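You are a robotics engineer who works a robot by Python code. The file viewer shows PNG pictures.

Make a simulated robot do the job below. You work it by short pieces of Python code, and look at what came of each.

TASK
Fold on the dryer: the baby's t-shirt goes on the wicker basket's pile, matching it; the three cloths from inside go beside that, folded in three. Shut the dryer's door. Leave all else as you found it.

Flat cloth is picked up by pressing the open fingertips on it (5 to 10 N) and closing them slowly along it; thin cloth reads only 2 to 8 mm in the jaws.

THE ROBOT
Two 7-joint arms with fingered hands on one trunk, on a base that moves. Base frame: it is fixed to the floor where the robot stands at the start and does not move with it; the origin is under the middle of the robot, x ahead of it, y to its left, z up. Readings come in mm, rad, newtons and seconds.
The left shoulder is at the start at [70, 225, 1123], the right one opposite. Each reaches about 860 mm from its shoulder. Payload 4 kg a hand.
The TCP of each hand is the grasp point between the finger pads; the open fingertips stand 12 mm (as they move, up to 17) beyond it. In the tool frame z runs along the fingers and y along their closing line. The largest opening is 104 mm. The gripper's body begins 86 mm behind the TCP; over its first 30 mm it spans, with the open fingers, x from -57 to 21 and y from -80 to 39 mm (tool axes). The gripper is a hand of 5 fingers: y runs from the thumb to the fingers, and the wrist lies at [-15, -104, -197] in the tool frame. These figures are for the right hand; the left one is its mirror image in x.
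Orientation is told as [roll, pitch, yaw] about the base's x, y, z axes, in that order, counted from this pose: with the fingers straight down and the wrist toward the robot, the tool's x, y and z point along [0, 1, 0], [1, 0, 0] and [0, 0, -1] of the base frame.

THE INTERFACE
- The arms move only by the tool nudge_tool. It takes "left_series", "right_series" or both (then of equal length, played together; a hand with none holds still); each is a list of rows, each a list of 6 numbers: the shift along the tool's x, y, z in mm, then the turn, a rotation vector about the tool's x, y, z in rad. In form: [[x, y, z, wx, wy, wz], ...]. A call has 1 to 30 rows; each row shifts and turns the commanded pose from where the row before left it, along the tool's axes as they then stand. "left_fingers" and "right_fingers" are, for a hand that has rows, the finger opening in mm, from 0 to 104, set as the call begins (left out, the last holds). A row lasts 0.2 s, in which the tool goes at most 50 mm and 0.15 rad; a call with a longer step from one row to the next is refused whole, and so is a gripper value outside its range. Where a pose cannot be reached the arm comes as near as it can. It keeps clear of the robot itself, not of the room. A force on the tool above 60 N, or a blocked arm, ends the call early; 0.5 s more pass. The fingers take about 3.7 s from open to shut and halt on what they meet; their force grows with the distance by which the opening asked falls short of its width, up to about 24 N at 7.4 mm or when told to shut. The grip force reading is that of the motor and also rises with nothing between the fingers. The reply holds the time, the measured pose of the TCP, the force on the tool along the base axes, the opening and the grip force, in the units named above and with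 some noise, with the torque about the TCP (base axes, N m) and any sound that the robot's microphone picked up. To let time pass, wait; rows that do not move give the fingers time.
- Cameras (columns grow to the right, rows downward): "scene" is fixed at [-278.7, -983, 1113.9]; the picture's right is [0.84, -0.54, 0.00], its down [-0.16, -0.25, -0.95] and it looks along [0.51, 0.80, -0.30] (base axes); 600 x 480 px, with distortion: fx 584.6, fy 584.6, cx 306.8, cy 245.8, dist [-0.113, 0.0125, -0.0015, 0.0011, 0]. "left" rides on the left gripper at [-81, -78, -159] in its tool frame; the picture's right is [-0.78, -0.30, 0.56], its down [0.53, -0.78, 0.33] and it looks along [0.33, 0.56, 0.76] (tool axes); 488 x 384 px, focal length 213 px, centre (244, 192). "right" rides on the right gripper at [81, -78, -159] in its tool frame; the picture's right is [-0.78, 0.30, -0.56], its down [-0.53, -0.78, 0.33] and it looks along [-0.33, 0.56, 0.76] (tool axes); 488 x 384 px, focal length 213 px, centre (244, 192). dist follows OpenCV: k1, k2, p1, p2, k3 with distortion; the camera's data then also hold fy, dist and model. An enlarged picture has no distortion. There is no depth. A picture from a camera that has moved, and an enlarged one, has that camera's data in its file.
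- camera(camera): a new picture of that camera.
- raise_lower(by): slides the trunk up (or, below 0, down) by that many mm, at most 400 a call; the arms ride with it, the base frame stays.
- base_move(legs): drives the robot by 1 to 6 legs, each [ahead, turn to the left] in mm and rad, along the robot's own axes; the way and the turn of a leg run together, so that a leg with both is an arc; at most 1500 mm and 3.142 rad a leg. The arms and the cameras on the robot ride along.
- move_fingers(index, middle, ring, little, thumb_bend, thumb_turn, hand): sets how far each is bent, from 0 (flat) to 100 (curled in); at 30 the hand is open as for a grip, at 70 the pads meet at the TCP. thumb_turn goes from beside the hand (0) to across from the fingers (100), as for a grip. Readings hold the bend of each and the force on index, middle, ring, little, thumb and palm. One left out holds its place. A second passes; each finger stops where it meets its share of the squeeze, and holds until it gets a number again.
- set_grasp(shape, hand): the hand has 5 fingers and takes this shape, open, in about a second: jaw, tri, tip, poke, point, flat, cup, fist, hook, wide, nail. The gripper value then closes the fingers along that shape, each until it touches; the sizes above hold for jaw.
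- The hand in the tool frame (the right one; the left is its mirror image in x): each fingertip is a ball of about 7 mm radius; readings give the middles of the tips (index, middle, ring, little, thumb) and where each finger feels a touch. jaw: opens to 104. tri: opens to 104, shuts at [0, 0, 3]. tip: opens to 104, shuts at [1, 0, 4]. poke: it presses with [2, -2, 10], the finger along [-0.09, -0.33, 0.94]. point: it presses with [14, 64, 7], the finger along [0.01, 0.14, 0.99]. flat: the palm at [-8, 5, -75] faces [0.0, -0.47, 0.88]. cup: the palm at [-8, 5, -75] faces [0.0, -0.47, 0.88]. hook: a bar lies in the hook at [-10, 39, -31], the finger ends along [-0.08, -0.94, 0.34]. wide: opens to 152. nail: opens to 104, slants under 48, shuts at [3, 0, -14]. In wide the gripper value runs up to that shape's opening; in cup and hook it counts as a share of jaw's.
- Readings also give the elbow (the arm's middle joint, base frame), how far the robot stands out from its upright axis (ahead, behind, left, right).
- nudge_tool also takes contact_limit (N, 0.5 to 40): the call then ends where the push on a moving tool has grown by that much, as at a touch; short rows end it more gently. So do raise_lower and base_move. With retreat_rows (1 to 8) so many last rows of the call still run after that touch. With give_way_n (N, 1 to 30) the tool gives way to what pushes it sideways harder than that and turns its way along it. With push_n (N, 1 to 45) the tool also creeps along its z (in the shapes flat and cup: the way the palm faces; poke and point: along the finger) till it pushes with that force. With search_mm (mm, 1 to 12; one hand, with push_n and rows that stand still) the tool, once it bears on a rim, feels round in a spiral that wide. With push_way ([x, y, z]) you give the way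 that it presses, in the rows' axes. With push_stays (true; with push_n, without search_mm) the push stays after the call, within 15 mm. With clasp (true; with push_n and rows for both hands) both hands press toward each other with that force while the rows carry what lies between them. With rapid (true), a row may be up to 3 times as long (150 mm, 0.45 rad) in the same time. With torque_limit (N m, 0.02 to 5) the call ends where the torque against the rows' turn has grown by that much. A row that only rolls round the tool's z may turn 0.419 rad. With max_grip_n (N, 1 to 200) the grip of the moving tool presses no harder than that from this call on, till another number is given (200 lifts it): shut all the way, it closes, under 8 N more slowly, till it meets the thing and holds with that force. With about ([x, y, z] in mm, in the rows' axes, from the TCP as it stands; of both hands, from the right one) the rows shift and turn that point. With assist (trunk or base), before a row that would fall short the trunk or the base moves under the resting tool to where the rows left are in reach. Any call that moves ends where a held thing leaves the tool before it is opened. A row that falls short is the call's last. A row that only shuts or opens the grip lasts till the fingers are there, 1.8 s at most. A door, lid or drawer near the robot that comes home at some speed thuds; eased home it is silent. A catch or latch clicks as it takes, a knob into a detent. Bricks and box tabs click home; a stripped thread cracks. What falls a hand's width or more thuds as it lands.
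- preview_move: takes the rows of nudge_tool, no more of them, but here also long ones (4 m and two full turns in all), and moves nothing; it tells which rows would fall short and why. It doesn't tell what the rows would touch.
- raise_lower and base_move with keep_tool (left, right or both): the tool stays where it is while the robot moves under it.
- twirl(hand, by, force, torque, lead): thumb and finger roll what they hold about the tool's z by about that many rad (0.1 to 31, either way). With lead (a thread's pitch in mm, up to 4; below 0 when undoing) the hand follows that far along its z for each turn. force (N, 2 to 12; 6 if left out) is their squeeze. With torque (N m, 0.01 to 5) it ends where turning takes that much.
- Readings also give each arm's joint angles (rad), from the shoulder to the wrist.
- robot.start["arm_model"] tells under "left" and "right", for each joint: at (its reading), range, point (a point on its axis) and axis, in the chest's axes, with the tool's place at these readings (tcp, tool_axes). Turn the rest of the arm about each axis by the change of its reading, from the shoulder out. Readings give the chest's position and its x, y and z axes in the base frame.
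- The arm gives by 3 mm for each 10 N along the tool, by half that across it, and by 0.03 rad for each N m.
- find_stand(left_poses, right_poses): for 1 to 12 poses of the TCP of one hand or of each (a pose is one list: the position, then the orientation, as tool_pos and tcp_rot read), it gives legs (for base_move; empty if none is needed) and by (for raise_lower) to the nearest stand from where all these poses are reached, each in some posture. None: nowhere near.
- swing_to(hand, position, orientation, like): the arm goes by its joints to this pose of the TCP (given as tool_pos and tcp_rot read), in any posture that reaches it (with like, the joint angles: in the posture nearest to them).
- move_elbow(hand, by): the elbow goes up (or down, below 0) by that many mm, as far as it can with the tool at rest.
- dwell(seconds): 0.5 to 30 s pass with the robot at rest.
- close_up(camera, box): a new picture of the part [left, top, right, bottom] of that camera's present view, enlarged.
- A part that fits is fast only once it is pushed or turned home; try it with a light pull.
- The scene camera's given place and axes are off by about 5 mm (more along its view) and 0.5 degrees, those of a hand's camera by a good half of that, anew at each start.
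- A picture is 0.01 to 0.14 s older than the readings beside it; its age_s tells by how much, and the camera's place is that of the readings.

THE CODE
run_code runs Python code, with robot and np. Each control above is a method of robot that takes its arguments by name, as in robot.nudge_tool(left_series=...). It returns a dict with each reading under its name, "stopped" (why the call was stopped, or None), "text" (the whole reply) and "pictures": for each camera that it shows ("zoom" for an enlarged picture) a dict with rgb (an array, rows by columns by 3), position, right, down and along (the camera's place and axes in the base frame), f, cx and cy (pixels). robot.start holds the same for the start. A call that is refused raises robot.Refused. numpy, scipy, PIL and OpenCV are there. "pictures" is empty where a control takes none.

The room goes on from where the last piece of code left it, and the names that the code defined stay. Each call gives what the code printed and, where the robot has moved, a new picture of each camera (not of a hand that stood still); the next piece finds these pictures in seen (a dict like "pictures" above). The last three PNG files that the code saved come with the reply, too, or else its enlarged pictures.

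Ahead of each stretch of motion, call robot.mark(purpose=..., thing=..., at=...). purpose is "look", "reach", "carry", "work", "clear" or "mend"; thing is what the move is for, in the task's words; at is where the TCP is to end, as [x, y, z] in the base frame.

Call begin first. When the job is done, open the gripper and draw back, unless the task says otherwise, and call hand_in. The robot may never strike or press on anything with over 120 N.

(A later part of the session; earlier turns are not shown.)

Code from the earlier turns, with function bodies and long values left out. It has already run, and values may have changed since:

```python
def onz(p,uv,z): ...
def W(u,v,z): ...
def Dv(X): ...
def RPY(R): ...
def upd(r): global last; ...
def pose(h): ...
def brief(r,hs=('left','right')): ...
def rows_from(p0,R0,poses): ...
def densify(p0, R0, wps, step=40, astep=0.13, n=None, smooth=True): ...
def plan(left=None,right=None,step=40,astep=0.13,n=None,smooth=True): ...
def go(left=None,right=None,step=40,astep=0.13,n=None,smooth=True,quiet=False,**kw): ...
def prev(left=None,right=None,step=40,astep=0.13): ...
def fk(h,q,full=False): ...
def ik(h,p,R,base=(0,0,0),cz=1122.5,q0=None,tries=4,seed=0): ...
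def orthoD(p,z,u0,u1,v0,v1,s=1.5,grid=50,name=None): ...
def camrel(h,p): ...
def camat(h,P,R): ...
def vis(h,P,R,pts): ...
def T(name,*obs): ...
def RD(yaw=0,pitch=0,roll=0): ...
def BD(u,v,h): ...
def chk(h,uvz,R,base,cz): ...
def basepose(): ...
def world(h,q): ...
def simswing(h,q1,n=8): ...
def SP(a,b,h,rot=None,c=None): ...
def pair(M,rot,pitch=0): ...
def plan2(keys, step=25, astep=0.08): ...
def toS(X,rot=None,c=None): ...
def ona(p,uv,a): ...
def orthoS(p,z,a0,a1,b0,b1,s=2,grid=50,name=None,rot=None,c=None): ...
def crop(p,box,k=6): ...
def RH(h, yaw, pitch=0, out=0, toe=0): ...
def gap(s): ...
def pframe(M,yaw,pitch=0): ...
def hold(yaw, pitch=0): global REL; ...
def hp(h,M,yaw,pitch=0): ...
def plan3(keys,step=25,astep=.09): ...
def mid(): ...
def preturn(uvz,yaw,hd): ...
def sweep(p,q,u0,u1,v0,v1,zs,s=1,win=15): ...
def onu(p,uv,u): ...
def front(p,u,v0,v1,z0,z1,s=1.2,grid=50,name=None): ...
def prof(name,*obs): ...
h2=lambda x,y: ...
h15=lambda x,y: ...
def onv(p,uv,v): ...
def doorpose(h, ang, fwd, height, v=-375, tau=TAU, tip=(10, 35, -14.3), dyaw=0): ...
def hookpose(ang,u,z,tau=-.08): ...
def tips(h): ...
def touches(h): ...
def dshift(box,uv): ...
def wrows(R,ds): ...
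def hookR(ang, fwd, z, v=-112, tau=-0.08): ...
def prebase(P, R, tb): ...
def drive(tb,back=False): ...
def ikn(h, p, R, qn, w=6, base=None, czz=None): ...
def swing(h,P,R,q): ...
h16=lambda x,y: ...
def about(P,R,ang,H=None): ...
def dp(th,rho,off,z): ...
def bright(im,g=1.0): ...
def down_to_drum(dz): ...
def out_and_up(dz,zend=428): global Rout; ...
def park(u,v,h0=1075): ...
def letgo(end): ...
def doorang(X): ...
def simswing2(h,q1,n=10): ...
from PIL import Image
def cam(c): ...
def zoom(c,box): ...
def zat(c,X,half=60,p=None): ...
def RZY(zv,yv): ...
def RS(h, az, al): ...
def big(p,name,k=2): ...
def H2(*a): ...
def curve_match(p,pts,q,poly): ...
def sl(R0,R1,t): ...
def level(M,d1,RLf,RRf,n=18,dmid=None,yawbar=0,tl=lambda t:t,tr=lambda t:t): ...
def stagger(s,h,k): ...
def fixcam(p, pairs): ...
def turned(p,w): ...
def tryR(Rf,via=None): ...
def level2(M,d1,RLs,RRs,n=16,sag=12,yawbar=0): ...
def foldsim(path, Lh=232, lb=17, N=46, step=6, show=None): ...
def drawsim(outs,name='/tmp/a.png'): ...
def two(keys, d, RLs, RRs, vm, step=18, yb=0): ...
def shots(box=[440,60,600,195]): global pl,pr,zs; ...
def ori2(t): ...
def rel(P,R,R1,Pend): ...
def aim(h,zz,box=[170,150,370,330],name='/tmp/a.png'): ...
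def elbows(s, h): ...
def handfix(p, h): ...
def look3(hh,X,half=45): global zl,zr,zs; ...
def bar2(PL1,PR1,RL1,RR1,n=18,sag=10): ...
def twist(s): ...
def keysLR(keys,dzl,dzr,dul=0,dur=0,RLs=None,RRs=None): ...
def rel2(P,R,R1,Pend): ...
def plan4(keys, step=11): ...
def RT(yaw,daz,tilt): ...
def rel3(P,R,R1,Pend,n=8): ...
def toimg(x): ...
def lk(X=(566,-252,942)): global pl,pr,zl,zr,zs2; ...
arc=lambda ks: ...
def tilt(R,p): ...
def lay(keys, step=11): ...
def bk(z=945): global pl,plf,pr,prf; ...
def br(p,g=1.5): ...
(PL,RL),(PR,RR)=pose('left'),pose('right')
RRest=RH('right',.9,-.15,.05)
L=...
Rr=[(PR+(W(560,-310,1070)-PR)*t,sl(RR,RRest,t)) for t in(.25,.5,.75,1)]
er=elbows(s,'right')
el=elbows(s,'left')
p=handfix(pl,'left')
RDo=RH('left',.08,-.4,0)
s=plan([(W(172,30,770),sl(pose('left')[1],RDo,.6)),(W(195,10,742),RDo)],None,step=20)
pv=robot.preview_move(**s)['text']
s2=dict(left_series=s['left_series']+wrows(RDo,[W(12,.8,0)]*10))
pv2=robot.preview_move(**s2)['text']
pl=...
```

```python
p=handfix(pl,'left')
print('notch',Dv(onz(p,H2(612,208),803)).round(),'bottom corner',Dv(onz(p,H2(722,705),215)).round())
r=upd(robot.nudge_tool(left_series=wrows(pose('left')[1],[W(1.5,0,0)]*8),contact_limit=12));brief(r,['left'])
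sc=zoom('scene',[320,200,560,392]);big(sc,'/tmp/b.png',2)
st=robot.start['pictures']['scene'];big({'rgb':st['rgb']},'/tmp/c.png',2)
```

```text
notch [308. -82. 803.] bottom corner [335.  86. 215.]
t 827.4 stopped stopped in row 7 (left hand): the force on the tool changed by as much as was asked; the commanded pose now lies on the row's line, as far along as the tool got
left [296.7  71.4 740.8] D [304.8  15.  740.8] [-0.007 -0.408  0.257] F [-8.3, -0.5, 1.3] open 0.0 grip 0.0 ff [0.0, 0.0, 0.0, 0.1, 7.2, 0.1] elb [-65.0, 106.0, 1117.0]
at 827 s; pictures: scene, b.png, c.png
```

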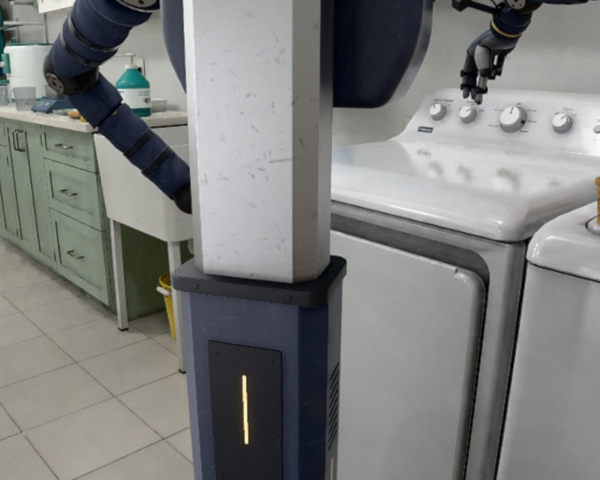

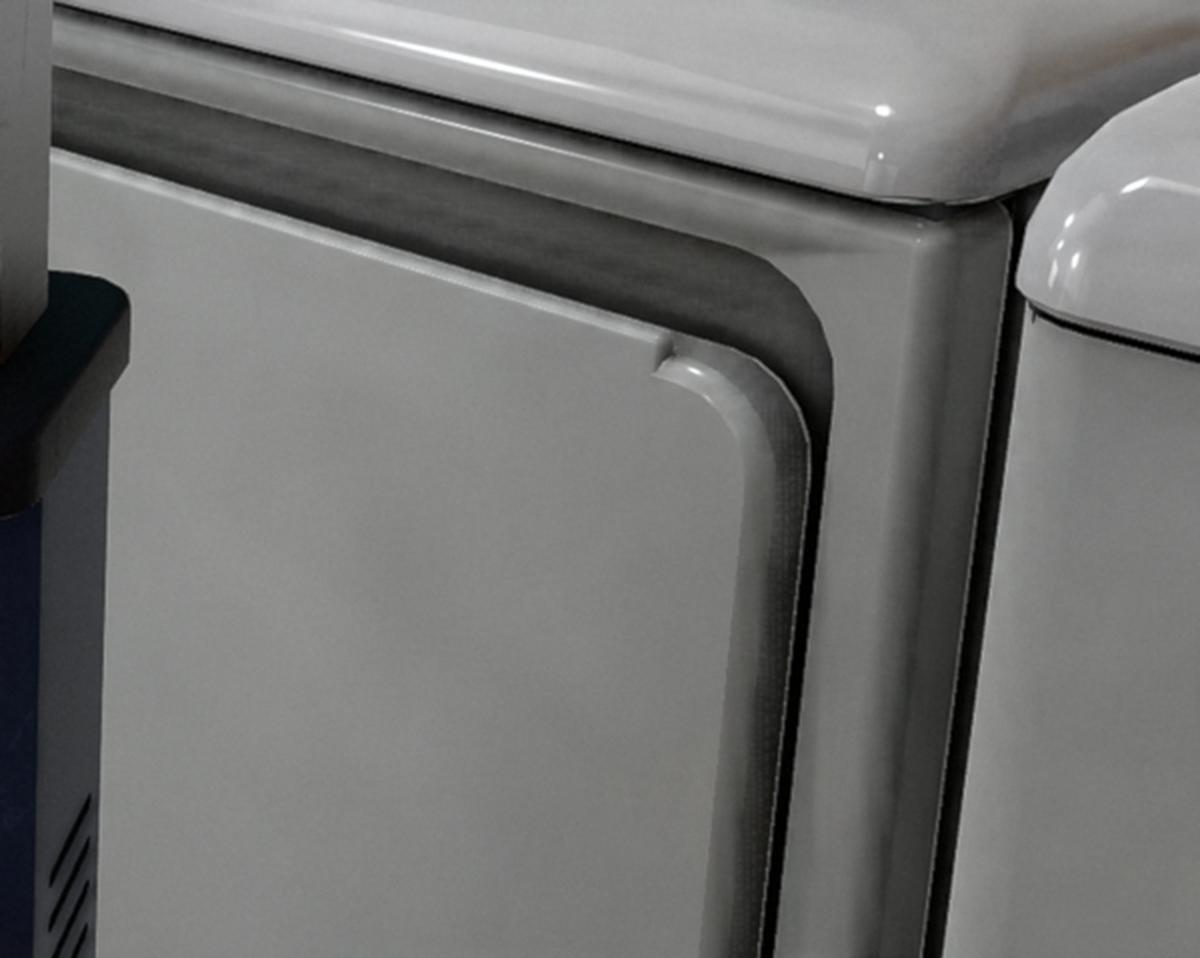

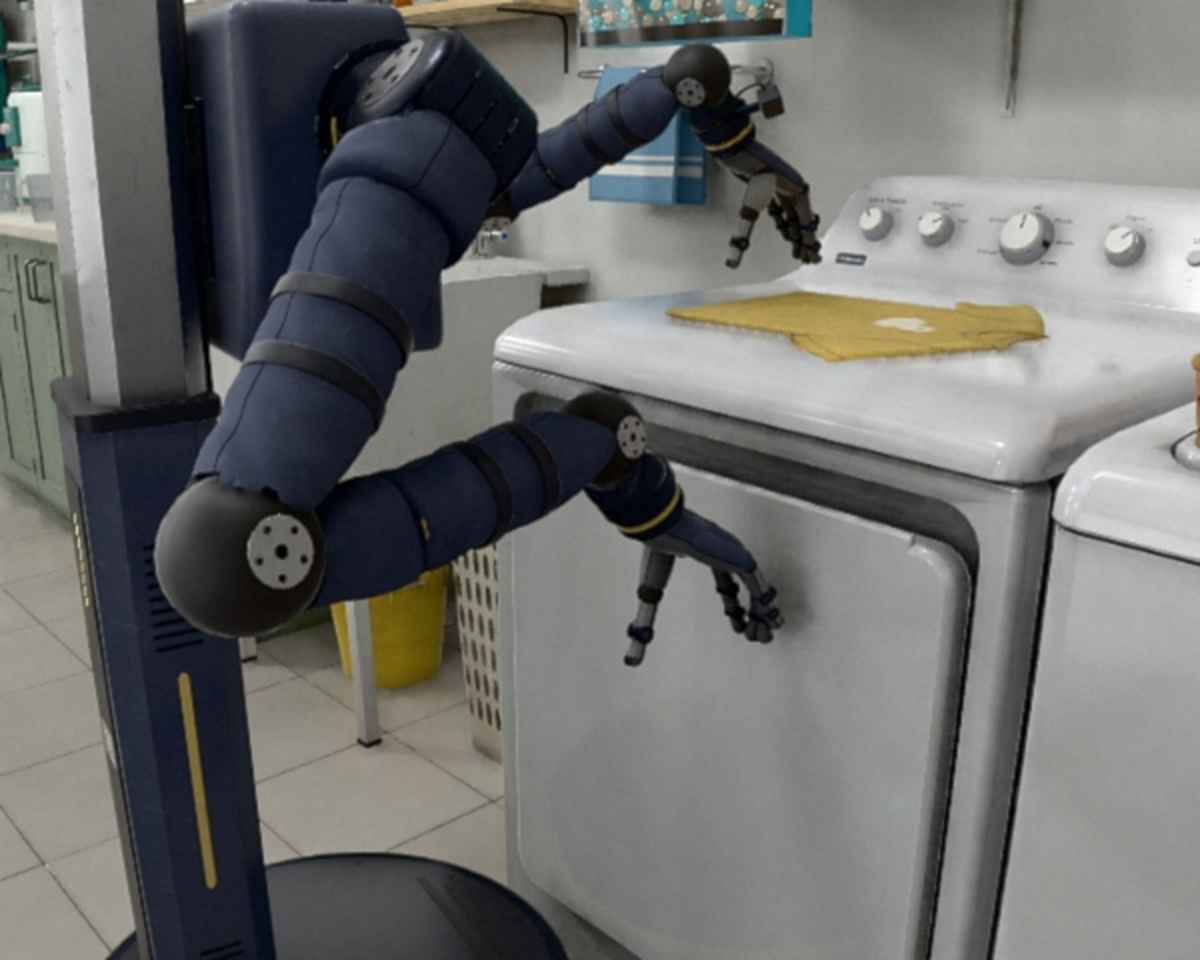

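```python
PL,RL=pose('left')
s=plan([(PL+W(-40,0,0),RL),(W(190,30,765),RH('left',.2,-.35,0)),(W(150,50,800),RH('left',.3,-.3,0))],None,step=30)
pv=robot.preview_move(**s)['text'];print(pv[:40])
if pv.startswith('every'):
    robot.mark(purpose='clear',thing="dryer's door",at=list(map(float,W(150,50,800))))
    r=upd(robot.nudge_tool(**s));brief(r,['left'])
    r=upd(robot.set_grasp(shape='jaw',hand='left'));brief(r)
now=cam('scene')
a=Image.fromarray(st['rgb']).crop((330,195,530,355)).resize((800,640),Image.LANCZOS);b=Image.fromarray(now['rgb']).crop((330,195,530,355)).resize((800,640),Image.LANCZOS)
im=Image.new('RGB',(1600,640));im.paste(a,(0,0));im.paste(b,(800,0));im.save('/tmp/c.png')
for x in(350,380,410,440):
    out=[]
    for I in(st['rgb'],now['rgb']):
        g=I[215:290,x-1:x+2].astype(float).mean((1,2));d=np.diff(g);k=d.argmax();out.append(round(215+k+.5+(d[k+1]-d[k-1])/(2*(2*d[k]-d[k+1]-d[k-1])),2))
    print(x,out)
pl=cam('left');big(pl,'/tmp/a.png')
```

```text
every row is in reach
left fingertips at
t 829.0 stopped None
left [140.7  76.3 802.3] D [152.4  48.8 802.3] [ 0.003 -0.295  0.49 ] F [-0.6, -0.1, 1.3] open 0.0 grip 0.0 ff [0.0, 0.1, 0.0, 0.1, 0.1, 0.1] elb [-190.0, 87.0, 1199.0]
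t 829.9 stopped None
left [141.   76.6 801.9] D [152.8  49.1 801.9] [ 0.003 -0.295  0.49 ] F [-1.0, -0.5, 2.0] open 93.6 grip 0.1 ff [0.0, 0.0, 0.0, 0.0, 0.1, 0.0] elb [-190.0, 87.0, 1199.0]
right [ 608.7 -200.6 1069.3] D [ 560.8 -310.3 1069.3] [ 0.051 -0.15   1.087] F [0.7, -2.2, 1.5] open 30.4 grip 0.0 ff [0.0, 0.0, 0.1, 0.0, 0.0, 0.0] elb [590.0, -637.0, 1286.0]
350 [np.float64(280.73), np.float64(234.83)]
380 [np.float64(243.42), np.float64(243.48)]
410 [np.float64(252.58), np.float64(252.64)]
440 [np.float64(261.33), np.float64(261.38)]
at 830 s; pictures: scene, left, c.png, a.png
```

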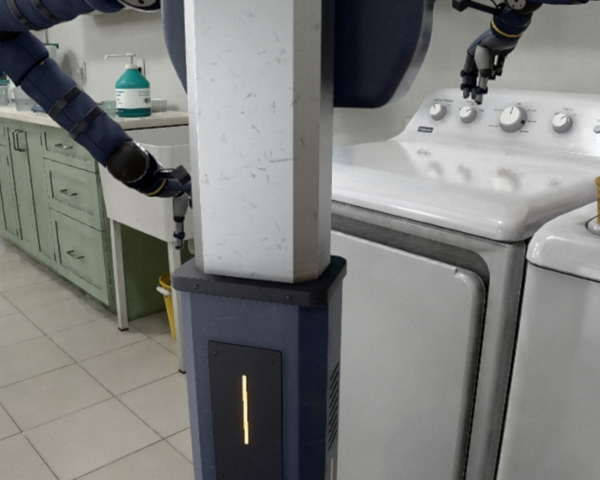

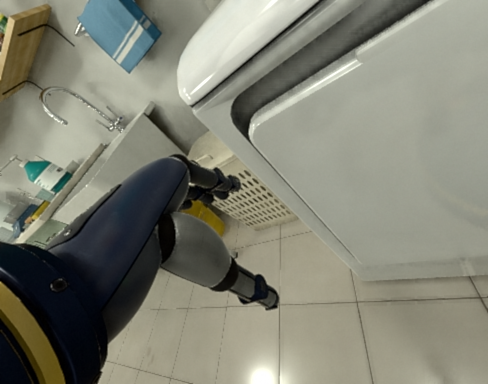

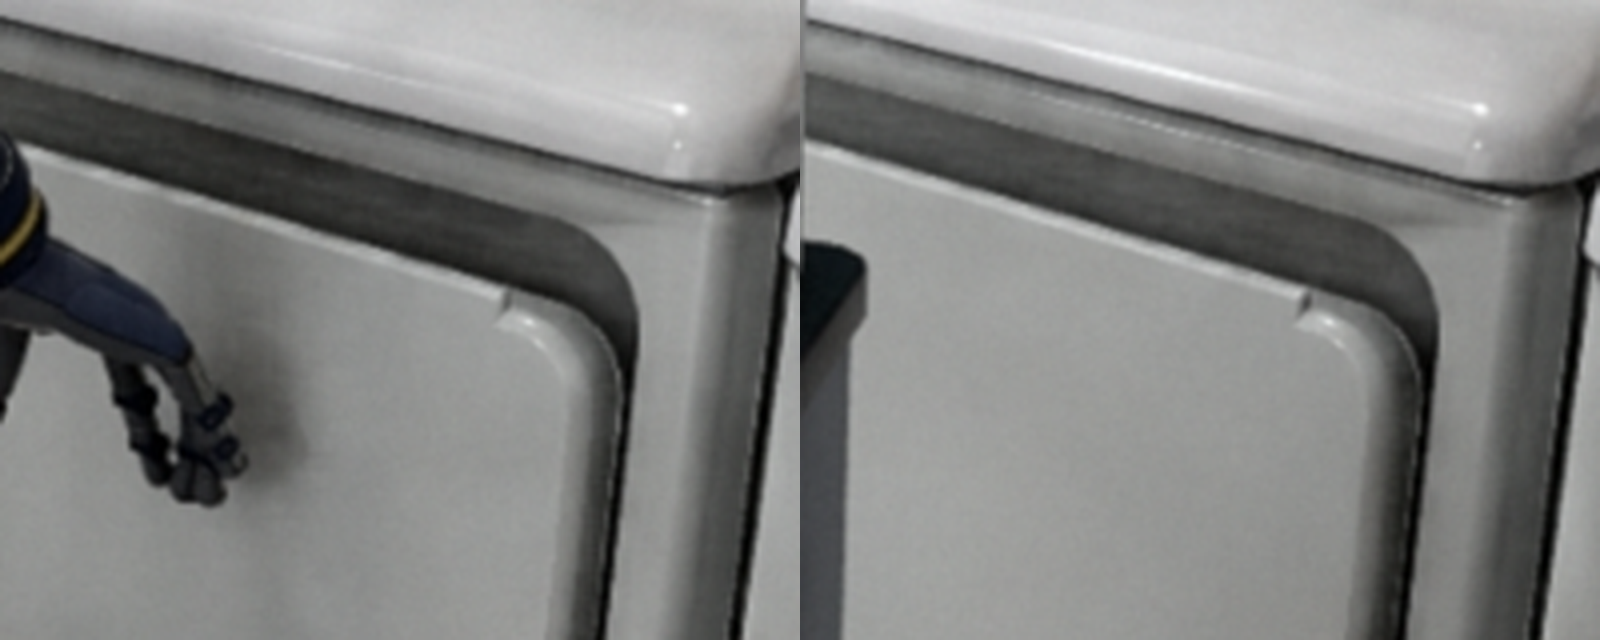

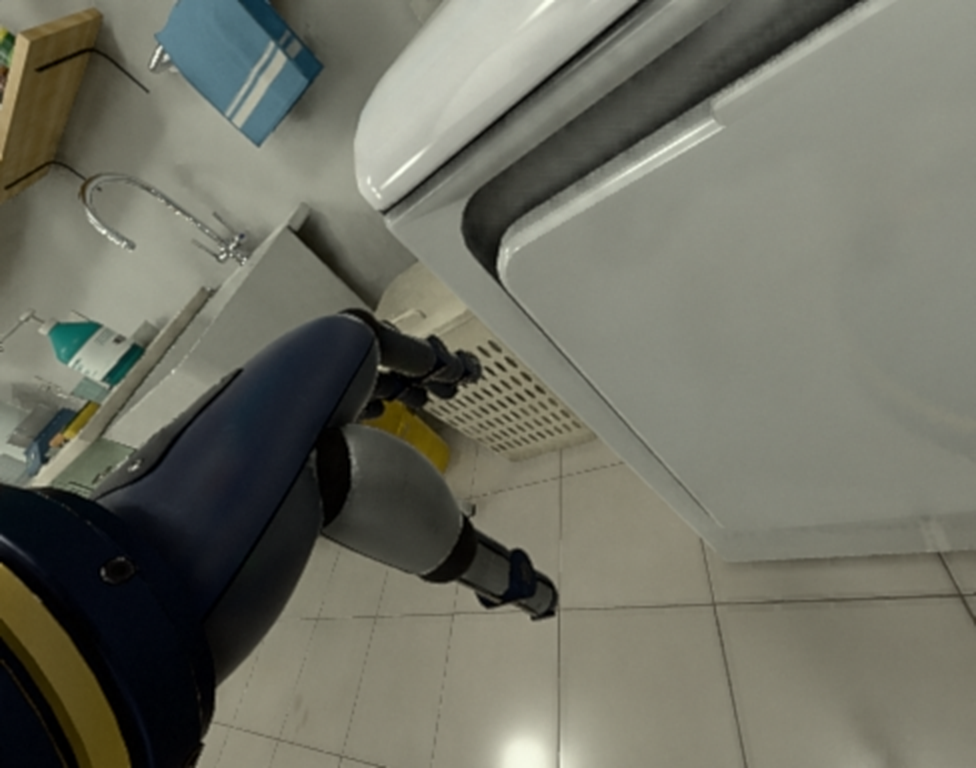

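Request:
hand_in()

```text
Handed in.
```

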